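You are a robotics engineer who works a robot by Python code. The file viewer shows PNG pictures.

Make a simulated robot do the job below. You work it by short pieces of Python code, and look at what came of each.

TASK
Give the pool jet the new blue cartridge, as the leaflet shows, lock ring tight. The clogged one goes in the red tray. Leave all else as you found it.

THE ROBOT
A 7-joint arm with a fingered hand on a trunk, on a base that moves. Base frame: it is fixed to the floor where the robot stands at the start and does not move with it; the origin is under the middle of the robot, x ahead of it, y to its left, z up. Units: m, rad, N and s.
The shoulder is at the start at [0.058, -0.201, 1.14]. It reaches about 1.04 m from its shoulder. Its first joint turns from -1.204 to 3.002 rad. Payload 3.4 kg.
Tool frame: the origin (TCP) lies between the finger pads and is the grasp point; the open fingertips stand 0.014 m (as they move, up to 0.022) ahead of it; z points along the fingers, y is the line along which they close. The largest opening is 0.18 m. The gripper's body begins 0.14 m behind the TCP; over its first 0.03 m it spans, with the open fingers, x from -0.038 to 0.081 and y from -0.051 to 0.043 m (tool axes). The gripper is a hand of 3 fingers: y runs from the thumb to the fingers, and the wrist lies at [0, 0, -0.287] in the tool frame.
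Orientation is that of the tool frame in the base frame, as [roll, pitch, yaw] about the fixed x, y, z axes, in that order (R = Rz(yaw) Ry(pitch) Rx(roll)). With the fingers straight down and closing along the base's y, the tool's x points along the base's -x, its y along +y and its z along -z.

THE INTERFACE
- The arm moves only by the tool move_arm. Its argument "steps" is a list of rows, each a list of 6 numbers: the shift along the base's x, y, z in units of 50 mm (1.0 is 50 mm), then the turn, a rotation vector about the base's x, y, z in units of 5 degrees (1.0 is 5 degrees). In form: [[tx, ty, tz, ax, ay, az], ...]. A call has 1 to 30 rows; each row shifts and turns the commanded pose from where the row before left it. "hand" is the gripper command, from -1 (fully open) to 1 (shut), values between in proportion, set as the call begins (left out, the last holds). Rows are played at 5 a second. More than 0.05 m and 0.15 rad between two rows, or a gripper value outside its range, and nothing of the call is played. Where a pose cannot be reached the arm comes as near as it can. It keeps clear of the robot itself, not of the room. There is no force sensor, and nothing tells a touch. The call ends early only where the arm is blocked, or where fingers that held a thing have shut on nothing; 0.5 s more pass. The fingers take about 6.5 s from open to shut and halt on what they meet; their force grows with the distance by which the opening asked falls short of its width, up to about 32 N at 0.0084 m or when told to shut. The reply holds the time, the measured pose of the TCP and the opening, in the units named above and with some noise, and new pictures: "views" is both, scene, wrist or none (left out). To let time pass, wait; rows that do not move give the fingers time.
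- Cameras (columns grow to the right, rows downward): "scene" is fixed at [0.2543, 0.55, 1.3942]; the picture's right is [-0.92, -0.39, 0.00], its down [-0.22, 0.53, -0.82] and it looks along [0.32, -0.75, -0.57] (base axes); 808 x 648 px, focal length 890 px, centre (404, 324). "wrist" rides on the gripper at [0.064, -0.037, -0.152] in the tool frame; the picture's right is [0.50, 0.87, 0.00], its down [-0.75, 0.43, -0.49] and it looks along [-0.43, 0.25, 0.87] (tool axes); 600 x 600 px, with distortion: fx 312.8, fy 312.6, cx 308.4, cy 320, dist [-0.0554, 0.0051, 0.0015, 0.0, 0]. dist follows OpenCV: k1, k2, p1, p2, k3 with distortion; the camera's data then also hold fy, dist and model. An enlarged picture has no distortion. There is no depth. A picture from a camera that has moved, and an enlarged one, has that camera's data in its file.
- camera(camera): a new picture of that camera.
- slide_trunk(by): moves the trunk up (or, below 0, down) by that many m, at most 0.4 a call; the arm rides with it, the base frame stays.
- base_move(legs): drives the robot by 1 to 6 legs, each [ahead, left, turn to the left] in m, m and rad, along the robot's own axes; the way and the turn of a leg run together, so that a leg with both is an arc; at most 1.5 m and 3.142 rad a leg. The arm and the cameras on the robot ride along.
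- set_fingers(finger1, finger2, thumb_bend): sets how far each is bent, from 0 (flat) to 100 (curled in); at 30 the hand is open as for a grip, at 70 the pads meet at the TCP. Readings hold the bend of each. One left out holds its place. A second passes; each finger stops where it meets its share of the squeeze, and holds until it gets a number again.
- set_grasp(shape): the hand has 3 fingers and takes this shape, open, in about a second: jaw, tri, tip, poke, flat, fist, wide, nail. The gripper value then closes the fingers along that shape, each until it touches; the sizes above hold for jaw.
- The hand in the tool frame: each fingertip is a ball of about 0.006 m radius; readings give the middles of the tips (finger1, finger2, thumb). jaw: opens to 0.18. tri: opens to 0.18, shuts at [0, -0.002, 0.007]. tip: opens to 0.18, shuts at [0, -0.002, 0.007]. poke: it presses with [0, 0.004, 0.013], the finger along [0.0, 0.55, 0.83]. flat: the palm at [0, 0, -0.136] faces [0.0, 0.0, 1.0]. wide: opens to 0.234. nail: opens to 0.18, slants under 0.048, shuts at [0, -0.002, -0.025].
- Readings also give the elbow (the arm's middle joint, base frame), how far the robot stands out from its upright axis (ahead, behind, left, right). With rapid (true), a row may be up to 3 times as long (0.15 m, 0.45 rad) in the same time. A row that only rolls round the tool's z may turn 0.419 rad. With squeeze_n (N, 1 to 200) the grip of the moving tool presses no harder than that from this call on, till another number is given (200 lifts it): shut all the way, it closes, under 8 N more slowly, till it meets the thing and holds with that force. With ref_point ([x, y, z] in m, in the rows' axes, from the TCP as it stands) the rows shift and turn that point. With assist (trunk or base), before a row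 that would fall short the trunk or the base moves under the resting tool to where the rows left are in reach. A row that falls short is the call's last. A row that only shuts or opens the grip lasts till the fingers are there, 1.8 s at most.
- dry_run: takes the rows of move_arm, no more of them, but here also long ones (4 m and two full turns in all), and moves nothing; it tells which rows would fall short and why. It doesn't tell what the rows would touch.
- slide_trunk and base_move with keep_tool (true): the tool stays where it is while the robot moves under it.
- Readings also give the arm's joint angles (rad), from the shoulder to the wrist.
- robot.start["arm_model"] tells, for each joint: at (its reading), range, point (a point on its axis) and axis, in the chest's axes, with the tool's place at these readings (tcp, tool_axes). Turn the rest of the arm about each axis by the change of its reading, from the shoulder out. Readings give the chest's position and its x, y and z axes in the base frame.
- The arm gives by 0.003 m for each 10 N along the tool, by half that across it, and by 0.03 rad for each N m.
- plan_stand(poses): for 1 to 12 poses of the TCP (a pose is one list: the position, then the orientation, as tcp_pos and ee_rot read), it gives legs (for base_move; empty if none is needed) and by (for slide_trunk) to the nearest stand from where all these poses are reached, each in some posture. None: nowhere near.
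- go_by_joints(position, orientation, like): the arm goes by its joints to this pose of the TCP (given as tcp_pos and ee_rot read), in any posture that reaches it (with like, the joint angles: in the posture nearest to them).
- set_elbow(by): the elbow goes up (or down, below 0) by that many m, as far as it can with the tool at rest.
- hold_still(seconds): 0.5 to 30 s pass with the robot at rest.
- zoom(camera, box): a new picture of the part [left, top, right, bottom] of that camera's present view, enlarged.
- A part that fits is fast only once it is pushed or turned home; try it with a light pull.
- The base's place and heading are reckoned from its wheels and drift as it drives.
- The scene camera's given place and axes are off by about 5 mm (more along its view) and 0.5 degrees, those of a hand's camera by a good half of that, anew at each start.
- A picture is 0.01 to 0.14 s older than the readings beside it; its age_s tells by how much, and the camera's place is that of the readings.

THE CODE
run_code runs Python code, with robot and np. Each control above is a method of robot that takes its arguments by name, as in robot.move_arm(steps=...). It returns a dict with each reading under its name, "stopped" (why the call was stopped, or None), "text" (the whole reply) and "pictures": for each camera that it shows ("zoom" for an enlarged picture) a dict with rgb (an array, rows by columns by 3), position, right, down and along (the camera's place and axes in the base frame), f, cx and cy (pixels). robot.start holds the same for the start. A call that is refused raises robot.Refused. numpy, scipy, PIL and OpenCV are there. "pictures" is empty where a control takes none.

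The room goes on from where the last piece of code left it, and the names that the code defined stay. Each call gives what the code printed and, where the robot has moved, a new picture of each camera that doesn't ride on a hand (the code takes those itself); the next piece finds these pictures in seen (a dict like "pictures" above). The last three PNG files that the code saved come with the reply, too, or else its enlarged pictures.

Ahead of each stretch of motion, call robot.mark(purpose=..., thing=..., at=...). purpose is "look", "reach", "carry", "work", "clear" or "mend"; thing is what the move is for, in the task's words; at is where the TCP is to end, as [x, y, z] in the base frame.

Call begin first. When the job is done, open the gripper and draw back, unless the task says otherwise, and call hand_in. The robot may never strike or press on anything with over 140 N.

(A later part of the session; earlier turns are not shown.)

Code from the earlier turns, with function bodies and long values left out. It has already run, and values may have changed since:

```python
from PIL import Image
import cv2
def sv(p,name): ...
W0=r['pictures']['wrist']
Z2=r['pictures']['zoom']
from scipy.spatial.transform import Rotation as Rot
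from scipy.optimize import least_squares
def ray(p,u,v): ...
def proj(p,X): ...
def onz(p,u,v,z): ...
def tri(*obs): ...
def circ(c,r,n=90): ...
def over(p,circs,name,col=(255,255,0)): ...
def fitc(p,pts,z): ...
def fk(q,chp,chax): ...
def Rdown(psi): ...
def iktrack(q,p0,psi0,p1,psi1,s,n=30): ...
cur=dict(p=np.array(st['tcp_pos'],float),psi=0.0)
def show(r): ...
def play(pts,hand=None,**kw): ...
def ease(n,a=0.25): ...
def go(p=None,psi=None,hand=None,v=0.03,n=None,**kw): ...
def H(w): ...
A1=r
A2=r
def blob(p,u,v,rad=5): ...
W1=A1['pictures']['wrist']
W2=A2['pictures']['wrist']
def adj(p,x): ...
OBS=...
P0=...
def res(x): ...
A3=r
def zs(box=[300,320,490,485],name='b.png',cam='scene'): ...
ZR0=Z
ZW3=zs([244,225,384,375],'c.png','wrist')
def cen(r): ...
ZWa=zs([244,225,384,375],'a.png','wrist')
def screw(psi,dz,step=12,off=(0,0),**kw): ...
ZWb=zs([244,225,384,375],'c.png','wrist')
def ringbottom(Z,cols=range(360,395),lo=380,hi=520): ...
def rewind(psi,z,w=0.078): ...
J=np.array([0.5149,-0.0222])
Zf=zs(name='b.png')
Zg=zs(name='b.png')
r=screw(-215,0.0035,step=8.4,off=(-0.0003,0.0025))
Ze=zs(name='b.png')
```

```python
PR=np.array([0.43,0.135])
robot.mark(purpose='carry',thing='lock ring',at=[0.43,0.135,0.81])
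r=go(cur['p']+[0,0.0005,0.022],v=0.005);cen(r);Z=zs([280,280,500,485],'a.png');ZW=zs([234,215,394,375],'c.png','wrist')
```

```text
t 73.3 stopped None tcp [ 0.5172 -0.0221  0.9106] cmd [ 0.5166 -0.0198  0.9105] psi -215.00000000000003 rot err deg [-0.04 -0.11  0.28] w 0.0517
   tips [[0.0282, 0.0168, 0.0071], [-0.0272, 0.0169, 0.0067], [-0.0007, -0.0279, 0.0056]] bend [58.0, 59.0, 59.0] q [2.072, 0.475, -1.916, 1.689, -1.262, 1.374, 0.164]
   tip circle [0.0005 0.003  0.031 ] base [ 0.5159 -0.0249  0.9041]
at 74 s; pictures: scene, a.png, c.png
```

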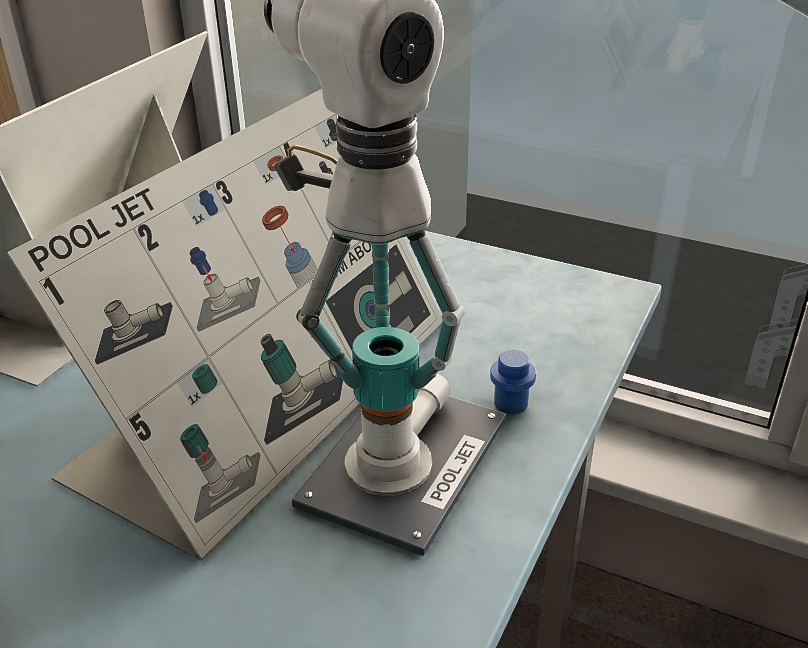

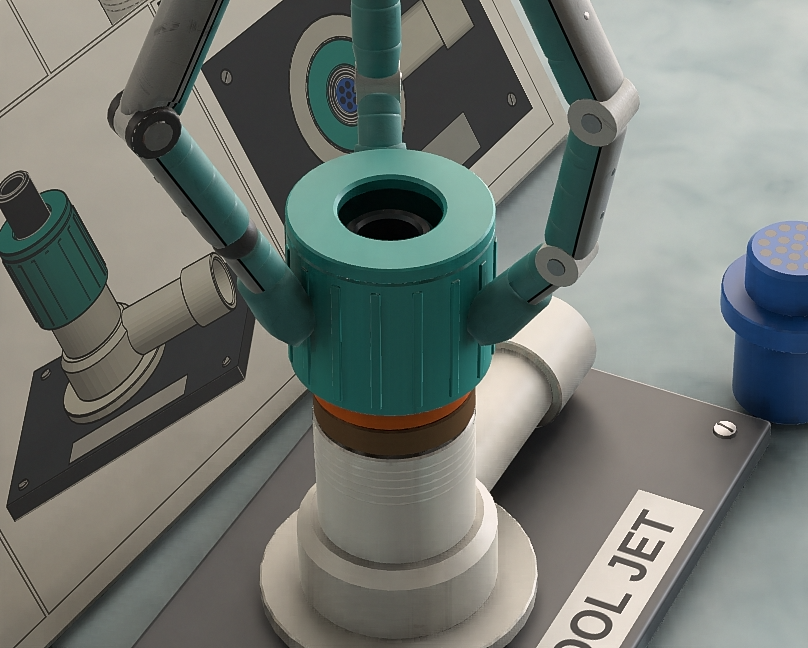

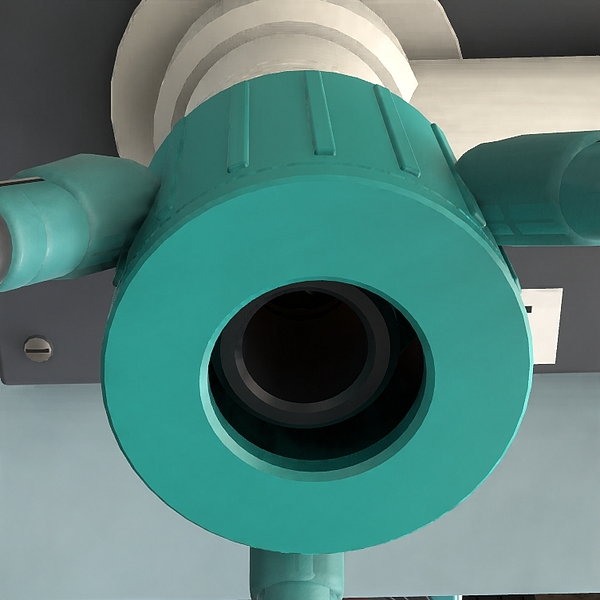

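```python
def path(way,psi=None,hand=None,v=0.025,rc=0.02,v0=0.008,v1=0.008,**kw):
    W=[cur['p'].copy()]+[np.array(w,float) for w in way];D=[W[0]]
    for i in range(1,len(W)-1):
        a=W[i-1]-W[i];b=W[i+1]-W[i];la,lb=np.linalg.norm(a),np.linalg.norm(b);c=min(rc,la/2,lb/2)
        A=W[i]+a/la*c;B=W[i]+b/lb*c
        D+=[(1-t)**2*A+2*t*(1-t)*W[i]+t*t*B for t in np.linspace(0,1,9)]
    D=np.array(D+[W[-1]]);s=np.r_[0,np.cumsum(np.linalg.norm(np.diff(D,axis=0),axis=1))];L=s[-1]
    s0=cur['psi'];psi=s0 if psi is None else psi
    if psi!=s0: v=min(v,L*8.2/abs(psi-s0))
    S=[0]
    while S[-1]<L: x=S[-1];S.append(x+min(v,v0+0.25*x,v1+0.25*max(L-x,0)))
    S=np.array(S[1:])*L/S[-1]
    pts=[(np.array([np.interp(x,s,D[:,k]) for k in range(3)]),s0+(psi-s0)*x/L) for x in S]
    while len(pts)>30:
        play(pts[:len(pts)//2],hand);pts=pts[len(pts)//2:]
    return play(pts,hand,**kw)
p=cur['p']
r=path([[p[0],p[1]+0.001,0.975],[0.425,0.135,0.93],[0.425,0.135,0.825]],v0=0.004,views='both');A4=r;cen(r)
sv(r['pictures']['wrist'],'c.png');ZJ1=zs(name='a.png');ZP=zs([320,500,504,648],'b.png')
```

```text
t 78.1 stopped None tcp [0.4255 0.1333 0.8271] cmd [0.425 0.135 0.825] psi -215.00000000000003 rot err deg [0.35 0.04 0.11] w 0.0517
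   tips [[0.0282, 0.0168, 0.0071], [-0.0272, 0.0169, 0.0067], [0.0, -0.0283, 0.0065]] bend [58.0, 59.0, 59.0] q [1.991, 0.079, -1.96, 1.682, -1.302, 1.185, 0.532]
   tip circle [0.0005 0.0028 0.0311] base [0.4243 0.1308 0.8203]
at 78 s; pictures: scene, c.png, a.png, b.png
```

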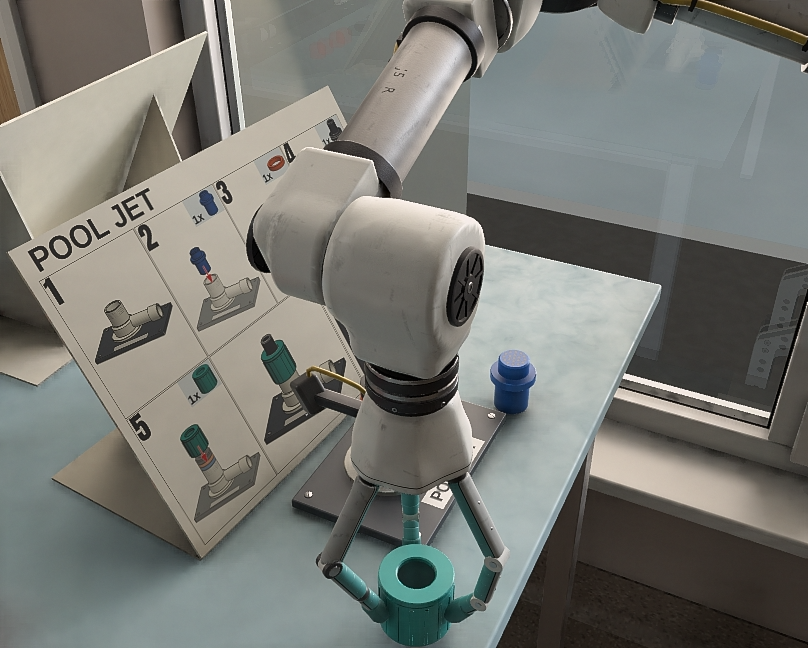

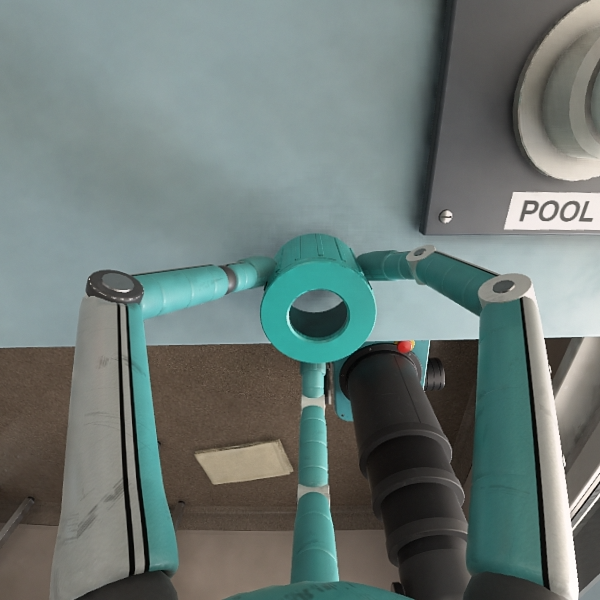

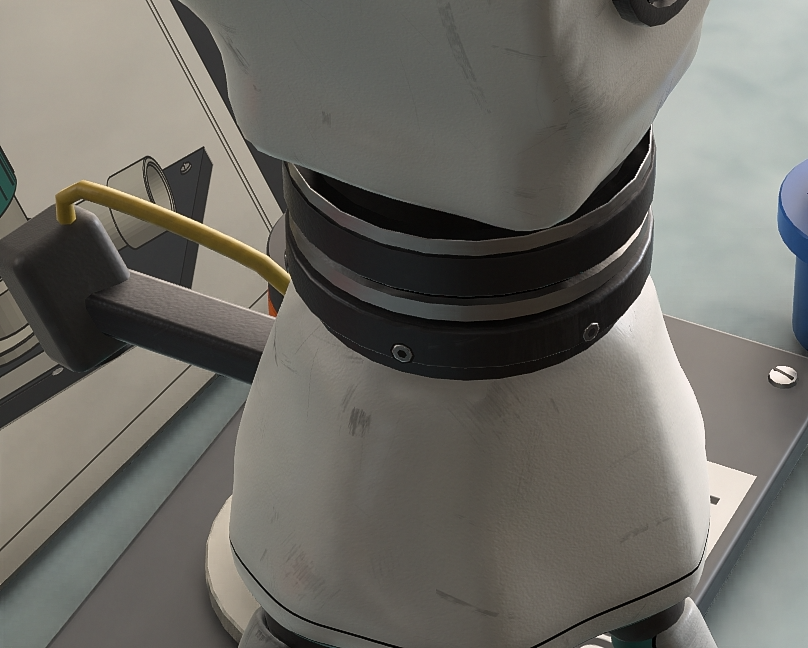

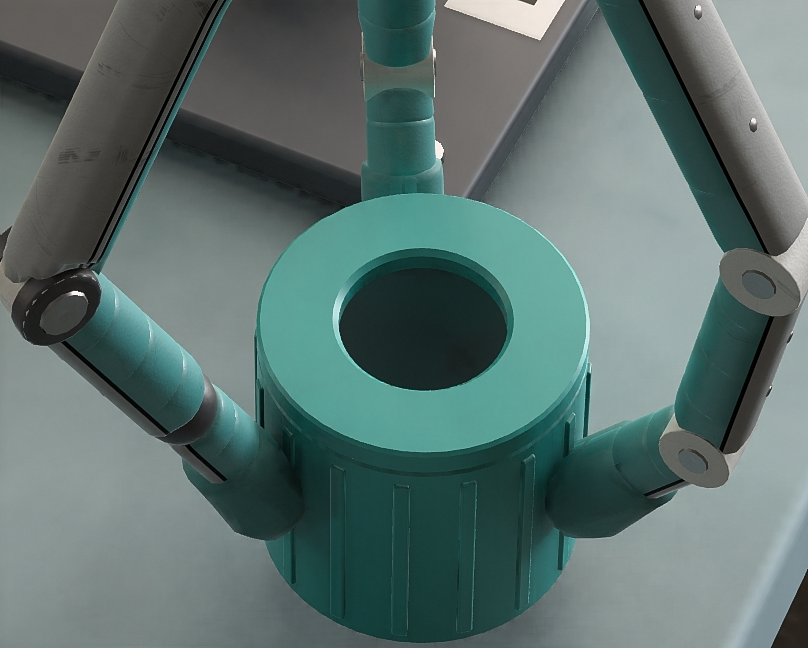

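```python
for A in (A1,A2,A3,A4):
    w=A['pictures']['wrist'];Rm=Rot.from_euler('xyz',A['ee_rot'])
    print(Rm.inv().apply(w['position']-np.array(A['tcp_pos'])),Rm.inv().apply(w['along']),Rm.inv().apply(w['right']))
Z9=zs([400,160,500,260],'a.png','wrist')
W3=A3['pictures']['wrist']
t=[cv2.resize(W3['rgb'][v-10:v+10,u-10:u+10],None,fx=10,fy=10,interpolation=cv2.INTER_CUBIC) for u,v in [(211,94),(428,225),(161,243)]]
Image.fromarray(np.hstack(t)).save('b.png')
```

```text
[ 0.0629 -0.0374 -0.1538] [-0.4251  0.2482  0.8705] [ 0.5004  0.8658 -0.0024]
[ 0.0658 -0.0385 -0.154 ] [-0.4281  0.2458  0.8697] [0.4988 0.8667 0.0005]
[ 0.0644 -0.0362 -0.1525] [-0.4264  0.2457  0.8704] [0.4998 0.8661 0.0004]
[ 0.0627 -0.0352 -0.1537] [-0.4252  0.2461  0.871 ] [ 0.5005  0.8658 -0.0003]
at 78 s; pictures: a.png, b.png
```

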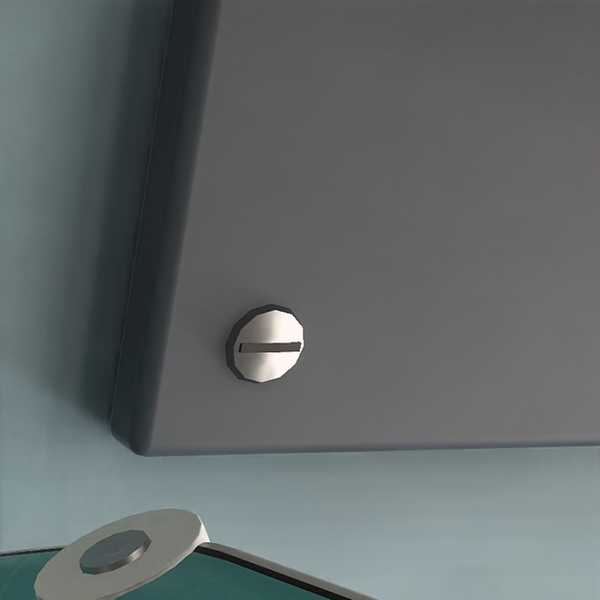

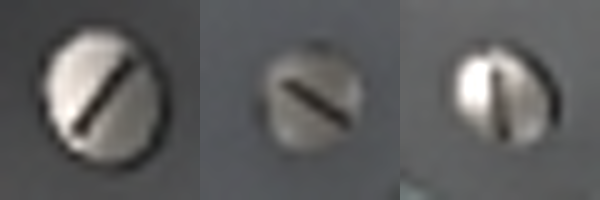

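```python
cr=np.array([0.5,0.8660,0]);ca=np.array([-0.4262,0.2461,0.8705]);ca/=np.linalg.norm(ca);CT=np.stack([cr,np.cross(ca,cr),ca],1);CP=np.array([0.064,-0.037,-0.1525])
def tool(w=None):
    if w is None: w=robot.camera(camera='wrist')['pictures']['wrist']
    C=np.stack([w['right'],w['down'],w['along']],1);Rm=Rot.from_matrix(C@CT.T);return np.array(w['position'])-Rm.apply(CP),Rm
for w in (W0,W1,W2,W3,A4['pictures']['wrist'],ZWa,ZWb,ZW): print(tool(w)[0])
OBS+=[('w',3,W3,0,210.9,93.1),('w',3,W3,1,429.2,224.8),('w',3,W3,3,160.4,242.8),('w',3,ZW3,4,305,470),('w',4,Z9,1,270,345)]
def res(x):
    xs,xw,xv,P=x[:6],x[6:12],x[12:42].reshape(5,6),x[42:].reshape(-1,3);o=[]
    for c,k,p,i,u,v in OBS:
        q=adj(p,xs if c=='s' else xw+xv[k]);s=0.3*p['f']/(890 if c=='s' else 312.8)
        o+=list((proj(q,P[i])[0]-[u,v])/s)
    o+=list(xs/np.r_[[.004,.004,.006],[.007]*3])+list(xw/np.r_[[.0025]*3,[.004]*3])+list((xv/np.r_[[.0002]*3,[.0005]*3]).ravel())+list((P[:4,2]-P[:4,2].mean())/0.0002)
    return np.array(o)
s=least_squares(res,np.r_[np.zeros(42),P0.ravel()],x_scale=0.001)
XS,XW=s.x[:6],s.x[6:12];PS=s.x[42:].reshape(-1,3);print(s.cost,XS,XW,s.x[12:42].reshape(5,6),PS,sep='\n')
print(np.sqrt(np.diag(np.linalg.inv(s.jac.T@s.jac)))[42:].reshape(-1,3))
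cs=lambda p:adj(p,XS);cw=lambda p:adj(p,XW)
for z in (0.785,0.787,0.789): print(z,onz(cw(Z9),148,456,z),onz(cs(Z2),337,501,z))
for z in (0.775,0.777,0.779): print(z,onz(cw(Z9),111,430,z),onz(cs(Z2),336,540,z))
for z in (0.84,0.845,0.85): print(z,fitc(cs(ZP),[(339,328),(423,268),(507,330),(423,390)],z),fitc(cs(ZP),[(258,322),(423,193),(590,322),(423,453)],z))
for z in (0.79,0.795,0.80): print(z,fitc(cs(ZP),[(283,580),(330,621),(415,642),(490,630),(560,575)],z))
```

```text
[0.3022 0.2002 1.0632]
[0.4871 0.0009 1.0012]
[ 0.5109 -0.0227  0.9533]
[ 0.5126 -0.0222  0.8773]
[0.4236 0.1325 0.8282]
[ 0.5127 -0.0244  0.8761]
[ 0.5107 -0.023   0.8785]
[ 0.5159 -0.0217  0.9121]
54.183199499088474
[ 0.0028  0.003   0.0072  0.0027 -0.0024  0.0069]
[-0.0026  0.0014 -0.0019  0.0017  0.0032  0.0005]
[[-0.0001 -0.0001 -0.0002  0.0003 -0.0006 -0.    ]
 [ 0.0002  0.0001 -0.     -0.      0.0004  0.0001]
 [ 0.0007  0.0003  0.0004 -0.001   0.0014  0.0006]
 [-0.0007 -0.     -0.0002  0.0003 -0.0009 -0.0005]
 [-0.0002 -0.0003 -0.      0.0004 -0.0002 -0.0002]]
[[ 0.4442 -0.1264  0.7915]
 [ 0.4548  0.0495  0.7917]
 [ 0.5655  0.0432  0.7916]
 [ 0.5553 -0.1331  0.7915]
 [ 0.5136 -0.022   0.9191]]
[[0.0003 0.0004 0.0024]
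 [0.0002 0.0002 0.0024]
 [0.0003 0.0003 0.0024]
 [0.0004 0.0004 0.0024]
 [0.0002 0.0002 0.0023]]
0.785 [0.4416 0.0583 0.785 ] [ 0.4331 -0.1424  0.785 ]
0.787 [0.4422 0.059  0.787 ] [ 0.4325 -0.1401  0.787 ]
0.789 [0.4427 0.0597 0.789 ] [ 0.4319 -0.1378  0.789 ]
0.775 [0.4422 0.0594 0.775 ] [ 0.4331 -0.1438  0.775 ]
0.777 [0.4427 0.0601 0.777 ] [ 0.4325 -0.1415  0.777 ]
0.779 [0.4433 0.0607 0.779 ] [ 0.4319 -0.1393  0.779 ]
0.84 (array([0.4232, 0.1279, 0.014 ]), np.float64(0.0007068506367161297)) (array([0.4239, 0.1259, 0.0288]), np.float64(0.0003264135452323638))
0.845 (array([0.4217, 0.1317, 0.0139]), np.float64(0.0007003966129092189)) (array([0.4223, 0.1297, 0.0285]), np.float64(0.0003234331697509023))
0.85 (array([0.4201, 0.1355, 0.0138]), np.float64(0.0006939425892535725)) (array([0.4208, 0.1335, 0.0283]), np.float64(0.00032045279440812494))
0.79 (array([0.4245, 0.1267, 0.0297]), np.float64(0.0001636681055256807))
0.795 (array([0.423 , 0.1302, 0.0294]), np.float64(0.0001622987382737355))
0.8 (array([0.4216, 0.1337, 0.0292]), np.float64(0.00016092937099627946))
at 78 s; pictures: none, as the robot has not moved
```

```python
_show=show
def show(r):
    _show(r);P,Rm=tool();print('   cam-tcp',P,'err mm',((P-cur['p'])*1000).round(1),'rot',np.degrees((Rm*Rdown(cur['psi']).inv()).as_rotvec()).round(2))
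r=go([0.425,0.135,0.807],v=0.005);cen(r);ZP=zs([320,500,504,648],'b.png');ZW=zs([234,215,394,375],'c.png','wrist')
```

```text
t 79.5 stopped None tcp [0.4245 0.1334 0.8106] cmd [0.425 0.135 0.807] psi -215.00000000000003 rot err deg [0.35 0.04 0.11] w 0.0519
   tips [[0.0279, 0.0165, 0.0063], [-0.0274, 0.0169, 0.0064], [0.0, -0.0283, 0.0065]] bend [59.0, 59.0, 59.0] q [1.969, 0.068, -1.976, 1.672, -1.323, 1.171, 0.538]
   cam-tcp [0.4234 0.1352 0.8139] err mm [-1.6  0.2  6.9] rot [0.4  0.03 0.09]
   tip circle [0.0001 0.0027 0.031 ] base [0.4231 0.1311 0.8042]
at 80 s; pictures: scene, b.png, c.png
```

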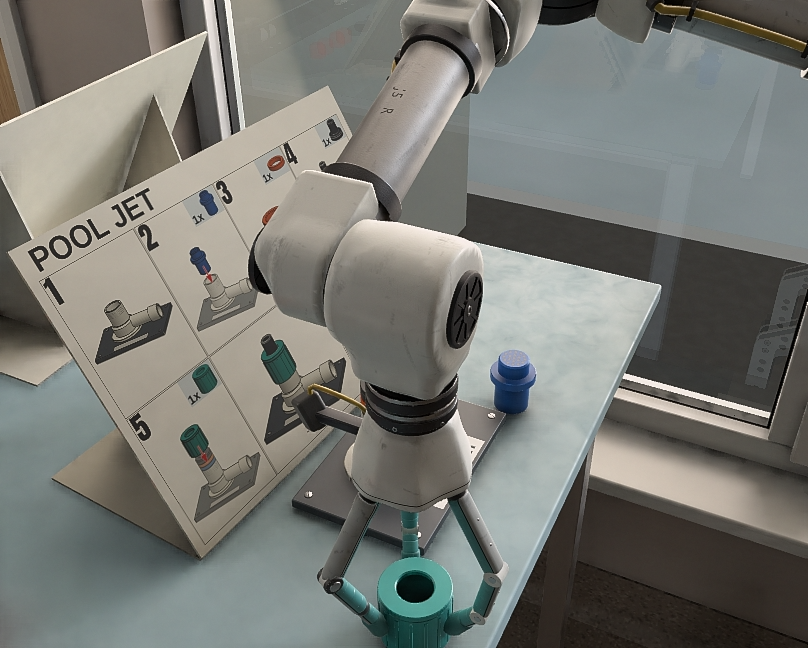

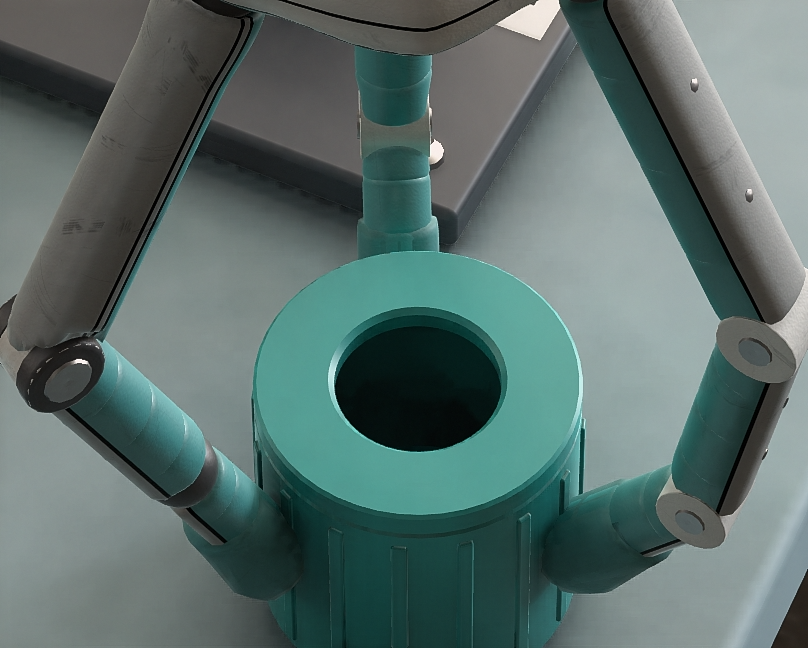

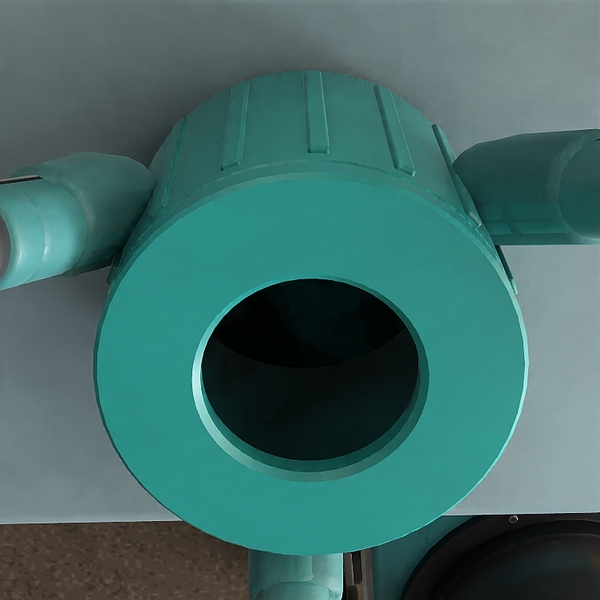

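```python
robot.mark(purpose='clear',thing='lock ring',at=[0.425,0.135,0.90])
r=go(n=1,hand=H(0.078))
ZP=zs([320,500,504,648],'b.png');ZWR=zs([234,215,394,375],'c.png','wrist')
robot.mark(purpose='reach',thing='nozzle',at=[*map(float,J),0.912])
r=path([[0.425,0.134,0.93],[J[0],J[1]+0.02,0.96],[J[0],J[1]+0.001,0.945]],views='both');A5=r
ZJ1=zs(name='a.png');ZW5=zs([247,195,367,315],'c.png','wrist')
```

```text
t 80.9 stopped None tcp [0.4247 0.1343 0.8079] cmd [0.425 0.135 0.807] psi -215.00000000000003 rot err deg [0.35 0.04 0.11] w 0.0774
   tips [[0.0391, 0.023, 0.0068], [-0.0382, 0.0213, 0.0066], [0.0004, -0.0452, 0.0071]] bend [53.0, 53.0, 53.0] q [1.965, 0.068, -1.979, 1.676, -1.328, 1.164, 0.541]
   cam-tcp [0.4235 0.1341 0.8073] err mm [-1.5 -0.9  0.3] rot [0.35 0.05 0.14]
t 84.6 stopped None tcp [ 0.5153 -0.0229  0.9463] cmd [ 0.5149 -0.0212  0.945 ] psi -215.00000000000003 rot err deg [0.22 0.06 0.22] w 0.0774
   tips [[0.0391, 0.023, 0.0068], [-0.0382, 0.0213, 0.0066], [0.0004, -0.0452, 0.0071]] bend [53.0, 53.0, 53.0] q [2.126, 0.482, -1.897, 1.681, -1.21, 1.421, 0.145]
   cam-tcp [ 0.5135 -0.0238  0.9477] err mm [-1.4 -2.6  2.7] rot [ 0.2  -0.06  0.12]
at 85 s; pictures: scene, b.png, a.png, c.png
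```

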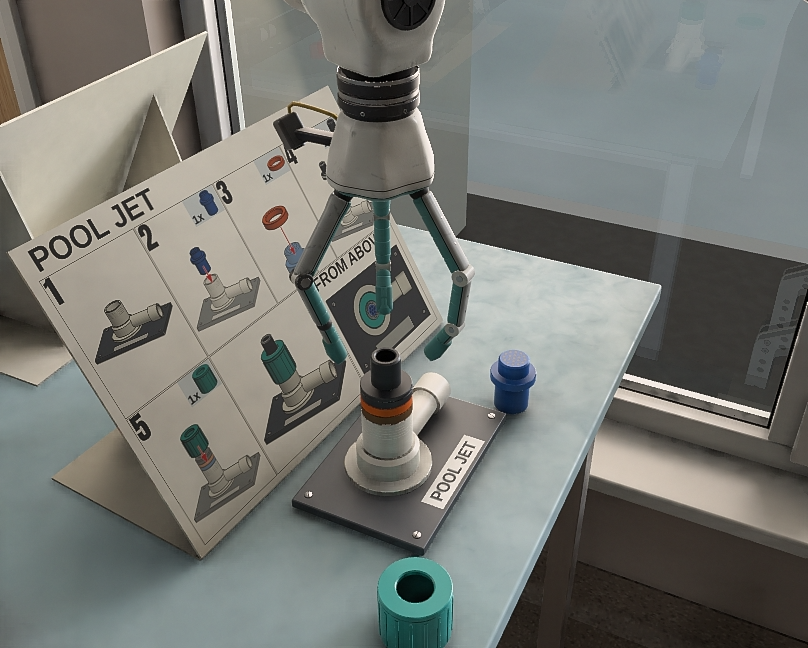

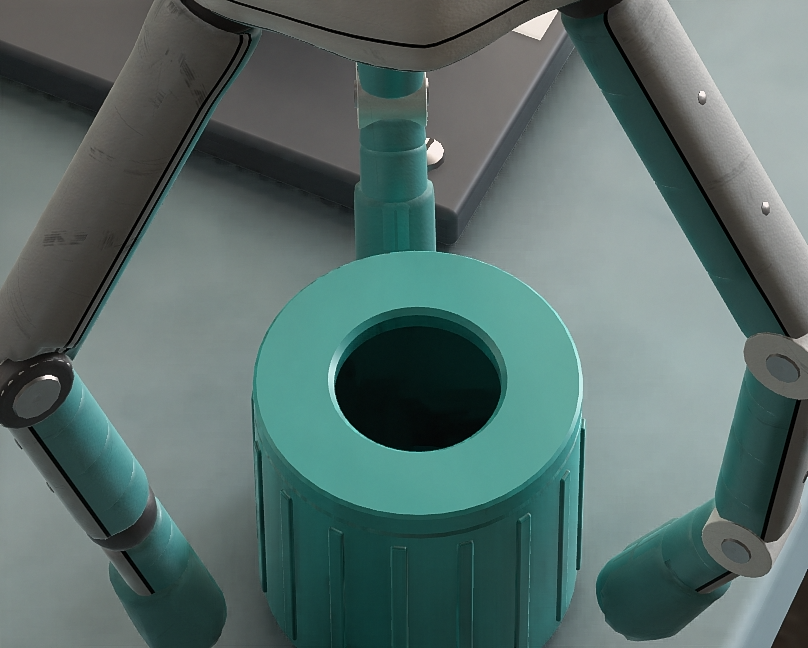

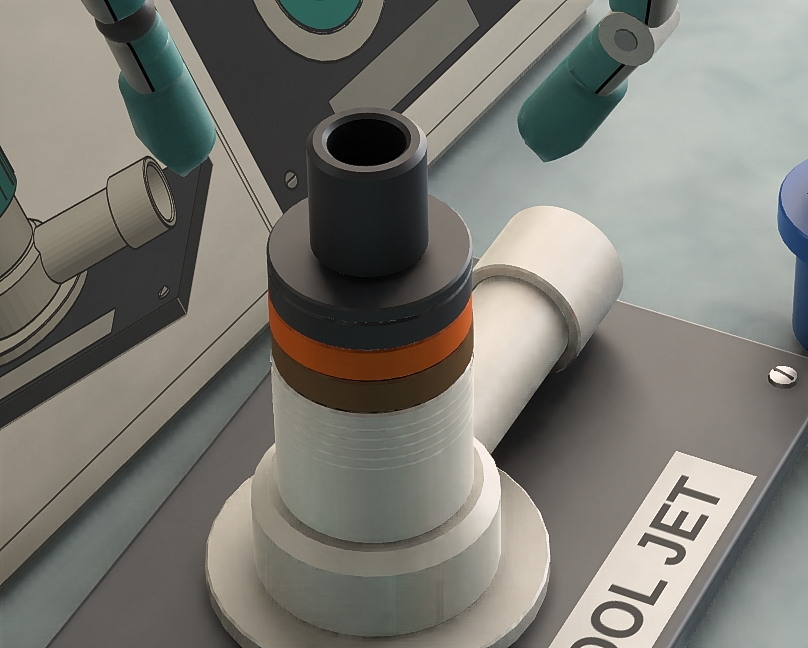

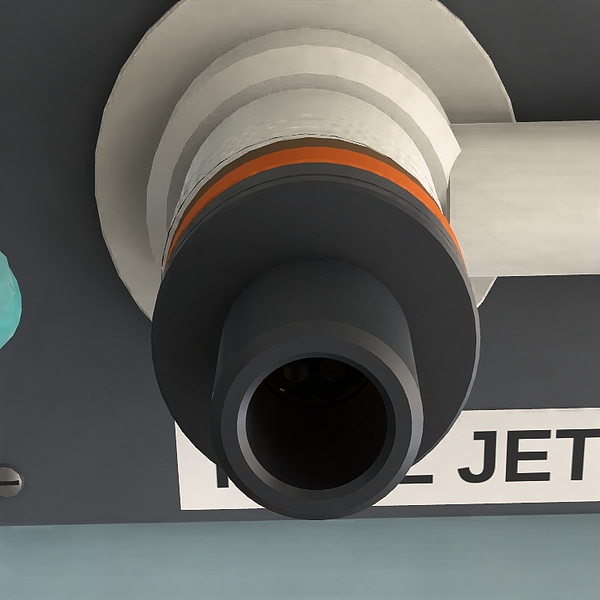

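```python
JC=np.array([0.5138,-0.022])
def front(Z,v,r,c=None,u=371):
    c=JC if c is None else c
    f=lambda z:np.linalg.norm(onz(cs(Z),u,v,z[0])[:2]-c)-r
    return least_squares(f,[0.95]).x[0].round(4)
print([front(ZJ1,v,0.0238) for v in (310,349,380,412)],'ring bottom tight',front(ZR0,480.3,0.0295))
r=go([J[0],J[1]+0.001,0.911],hand=H(0.046),v=0.008);cen(r)
Z=zs(name='a.png');ZW=zs([247,215,377,345],'c.png','wrist')
```

```text
[np.float64(0.891), np.float64(0.8797), np.float64(0.8706), np.float64(0.861)] ring bottom tight 0.8454
t 86.2 stopped None tcp [ 0.5151 -0.0231  0.9119] cmd [ 0.5149 -0.0212  0.911 ] psi -215.00000000000003 rot err deg [ 0.03 -0.02  0.05] w 0.0468
   tips [[0.0248, 0.0144, 0.0075], [-0.0251, 0.0152, 0.0075], [-0.0001, -0.0293, 0.0071]] bend [60.0, 60.0, 60.0] q [2.077, 0.478, -1.918, 1.695, -1.258, 1.374, 0.166]
   cam-tcp [ 0.5135 -0.0229  0.9125] err mm [-1.4 -1.7  1.5] rot [ 0.1  -0.08  0.18]
   tip circle [-0.0004 -0.0002  0.0291] base [ 0.5149 -0.0227  0.9045]
at 86 s; pictures: scene, a.png, c.png
```

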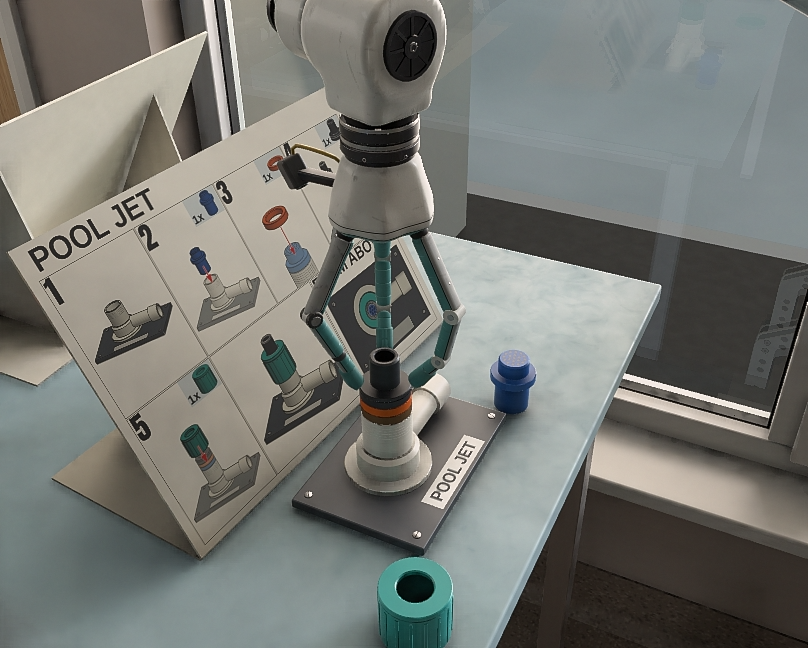

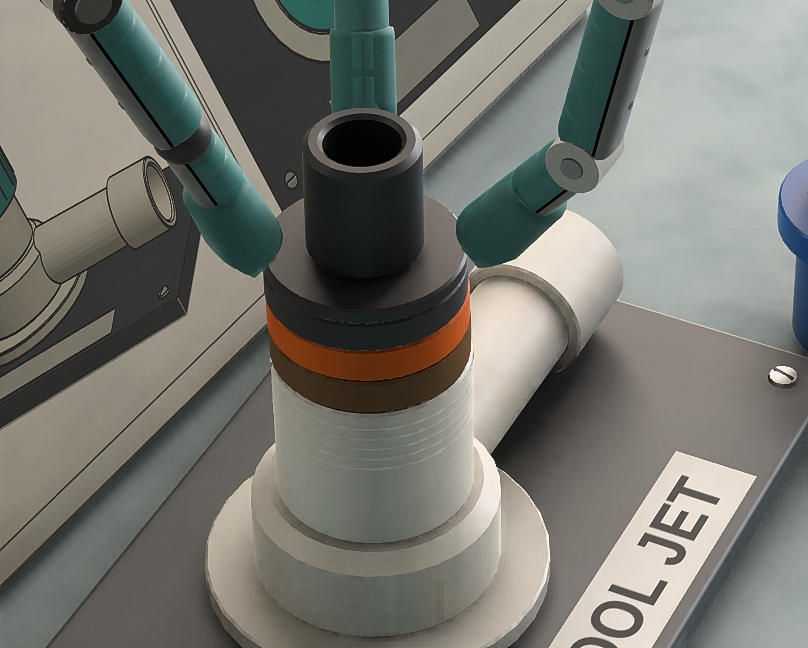

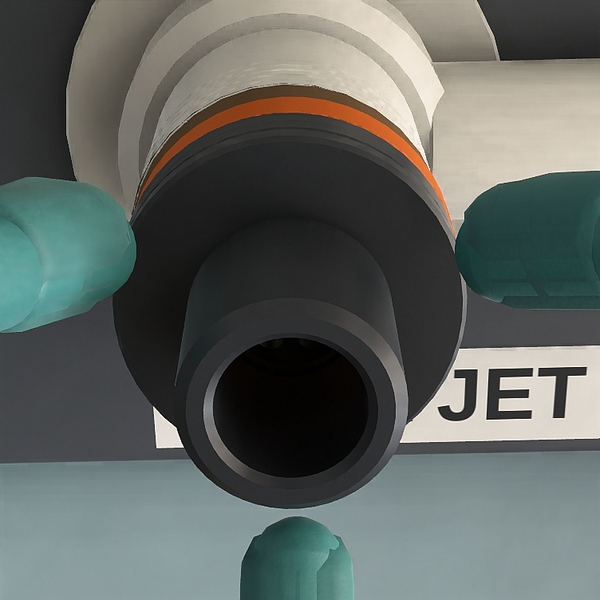

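```python
r=go(n=1,hand=1,squeeze_n=12);cen(r);ZWN0=zs([247,215,377,345],'b.png','wrist');ZN0=zs(name='a.png')
PN=np.array([0.54,0.18])
robot.mark(purpose='carry',thing='nozzle',at=[0.54,0.18,0.811])
r=go(cur['p']+[0,0,0.025],v=0.005);cen(r);Z=zs([280,280,500,485],'a.png');ZW=zs([247,215,377,345],'c.png','wrist')
```

```text
t 87.9 stopped None tcp [ 0.5149 -0.0228  0.9118] cmd [ 0.5149 -0.0212  0.911 ] psi -215.00000000000003 rot err deg [ 0.03 -0.02  0.05] w 0.0227
   tips [[0.0151, 0.0084, 0.0071], [-0.0149, 0.0089, 0.0072], [-0.0006, -0.0152, 0.0074]] bend [65.0, 65.0, 65.0] q [2.077, 0.478, -1.918, 1.696, -1.257, 1.374, 0.166]
   cam-tcp [ 0.5134 -0.0226  0.9124] err mm [-1.5 -1.4  1.4] rot [ 0.1  -0.07  0.2 ]
   tip circle [-0.      0.0014  0.0166] base [ 0.5141 -0.024   0.9046]
t 89.6 stopped None tcp [ 0.5152 -0.0235  0.9379] cmd [ 0.5149 -0.0212  0.936 ] psi -215.00000000000003 rot err deg [ 0.03 -0.02  0.16] w 0.0225
   tips [[0.0145, 0.0102, 0.0067], [-0.0143, 0.0096, 0.0068], [-0.0002, -0.0145, 0.0066]] bend [65.0, 65.0, 65.0] q [2.114, 0.478, -1.909, 1.681, -1.22, 1.403, 0.148]
   cam-tcp [ 0.5136 -0.0238  0.9386] err mm [-1.3 -2.6  2.6] rot [ 0.12 -0.1   0.21]
   tip circle [0.0003 0.0019 0.0165] base [ 0.5143 -0.0252  0.9312]
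at 90 s; pictures: scene, b.png, a.png, c.png
```

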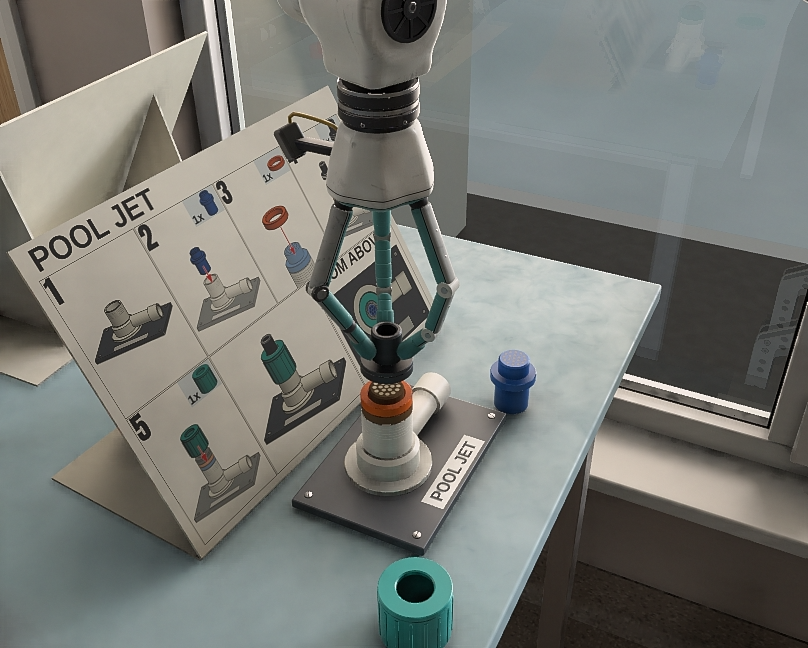

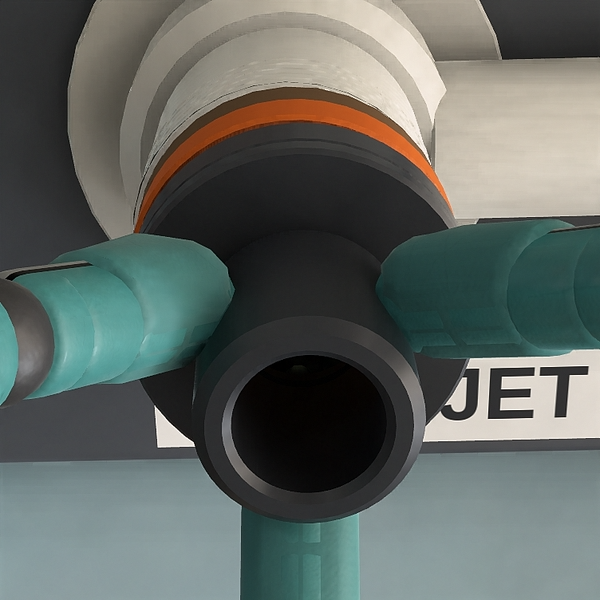

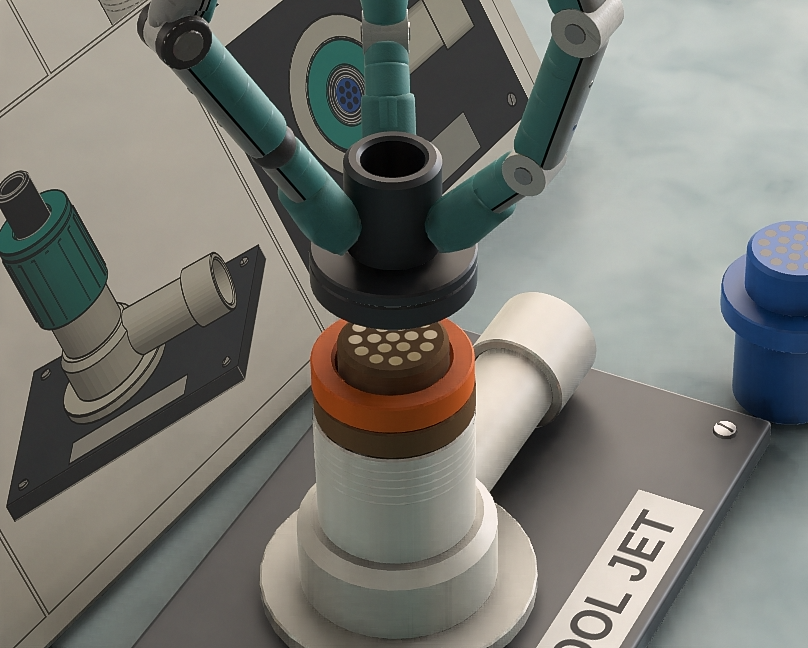

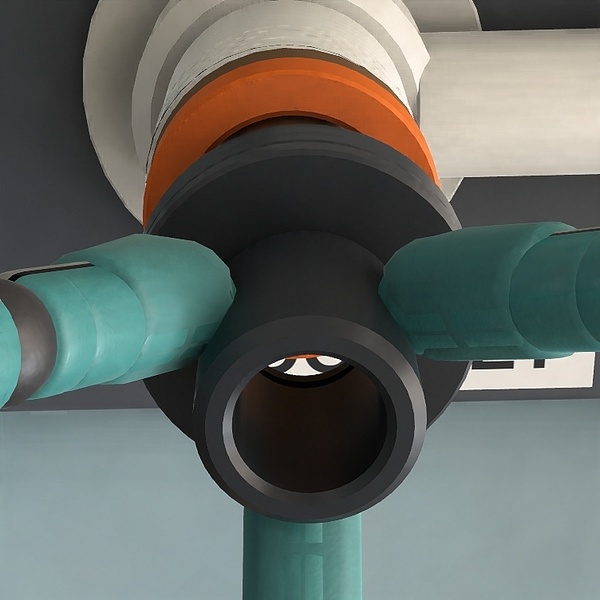

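```python
r=path([[0.52,0.02,0.94],[0.54,0.18,0.88],[0.54,0.18,0.8095]],v1=0.003,rc=0.03);cen(r)
ZP=zs([180,510,352,648],'a.png');ZW=zs([247,215,377,345],'c.png','wrist')
```

```text
t 93.5 stopped None tcp [0.5398 0.1772 0.8128] cmd [0.54   0.18   0.8095] psi -215.00000000000003 rot err deg [0.09 0.07 0.16] w 0.0226
   tips [[0.0145, 0.0102, 0.0067], [-0.0143, 0.0096, 0.0068], [-0.0002, -0.0145, 0.0066]] bend [65.0, 65.0, 65.0] q [1.871, -0.052, -1.955, 1.204, -1.258, 1.274, 0.213]
   cam-tcp [0.5388 0.1792 0.8131] err mm [-1.2 -0.8  3.6] rot [ 0.05 -0.    0.15]
   tip circle [0.0003 0.0019 0.0165] base [0.5389 0.1755 0.8061]
at 93 s; pictures: scene, a.png, c.png
```

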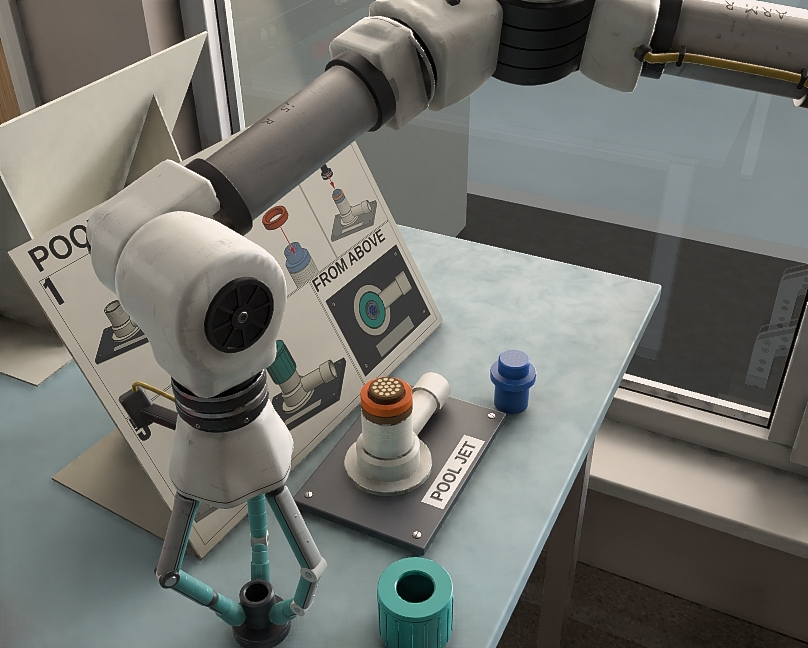

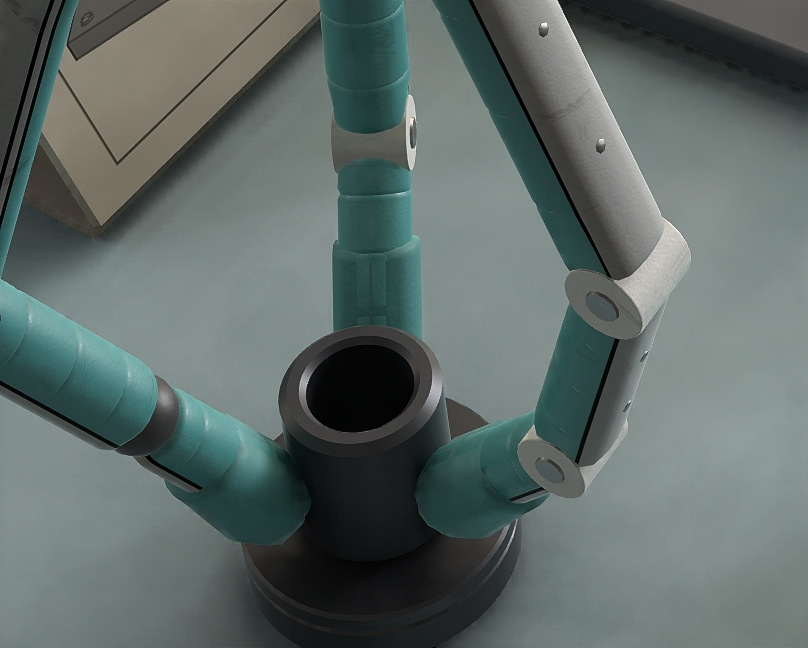

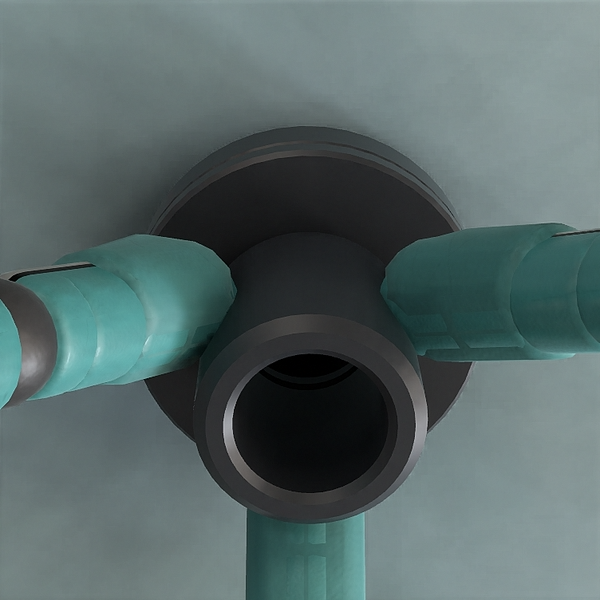

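```python
ZJ2=zs(name='a.png')
robot.mark(purpose='clear',thing='nozzle',at=[0.54,0.18,0.88])
r=go(n=1,hand=H(0.046));ZWN1=zs([247,215,377,345],'c.png','wrist');ZPN=zs([180,510,352,648],'b.png')
robot.mark(purpose='reach',thing='orange seal',at=[*map(float,J),0.884])
r=path([[0.54,0.18,0.89],[J[0],J[1]+0.03,0.93],[J[0]+0.0005,J[1]+0.0015,0.92],[J[0]+0.0005,J[1]+0.0015,0.895]],hand=H(0.062),v1=0.004,views='both');A6=r;cen(r)
def tipsb(r): return np.array(r['tcp_pos'])+Rot.from_euler('xyz',r['ee_rot']).apply(r['fingertips'])
def dots(p,P,name):
    im=p['rgb'].copy()
    for a in proj(p,P): cv2.circle(im,(int(a[0]),int(a[1])),2,(255,255,0),-1)
    Image.fromarray(im).save(name)
Z=zs(name='b.png');dots(cs(Z),tipsb(r),'b.png');ZW=zs([227,195,397,365],'c.png','wrist');dots(cw(ZW),tipsb(r),'c.png')
```

```text
t 94.7 stopped None tcp [0.5409 0.1767 0.812 ] cmd [0.54   0.18   0.8095] psi -215.00000000000003 rot err deg [ 0.03 -0.02  0.05] w 0.0464
   tips [[0.0252, 0.0149, 0.0072], [-0.0251, 0.015, 0.0079], [0.0004, -0.0295, 0.0071]] bend [60.0, 60.0, 60.0] q [1.871, -0.051, -1.955, 1.204, -1.258, 1.274, 0.213]
   cam-tcp [0.5386 0.1779 0.8125] err mm [-1.4 -2.1  3. ] rot [0.19 0.03 0.16]
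t 98.7 stopped None tcp [ 0.5162 -0.0233  0.8975] cmd [ 0.5154 -0.0207  0.895 ] psi -215.00000000000003 rot err deg [0.09 0.07 0.05] w 0.0616
   tips [[0.0317, 0.0184, 0.0066], [-0.0319, 0.0175, 0.0069], [-0.0001, -0.0368, 0.0063]] bend [56.0, 56.0, 56.0] q [2.066, 0.475, -1.936, 1.7, -1.269, 1.351, 0.171]
   cam-tcp [ 0.5135 -0.0227  0.8978] err mm [-1.9 -2.   2.8] rot [0.06 0.11 0.13]
   tip circle [ 0.0002 -0.0002  0.0366] base [ 0.5164 -0.0232  0.8909]
at 99 s; pictures: scene, a.png, b.png, c.png
```

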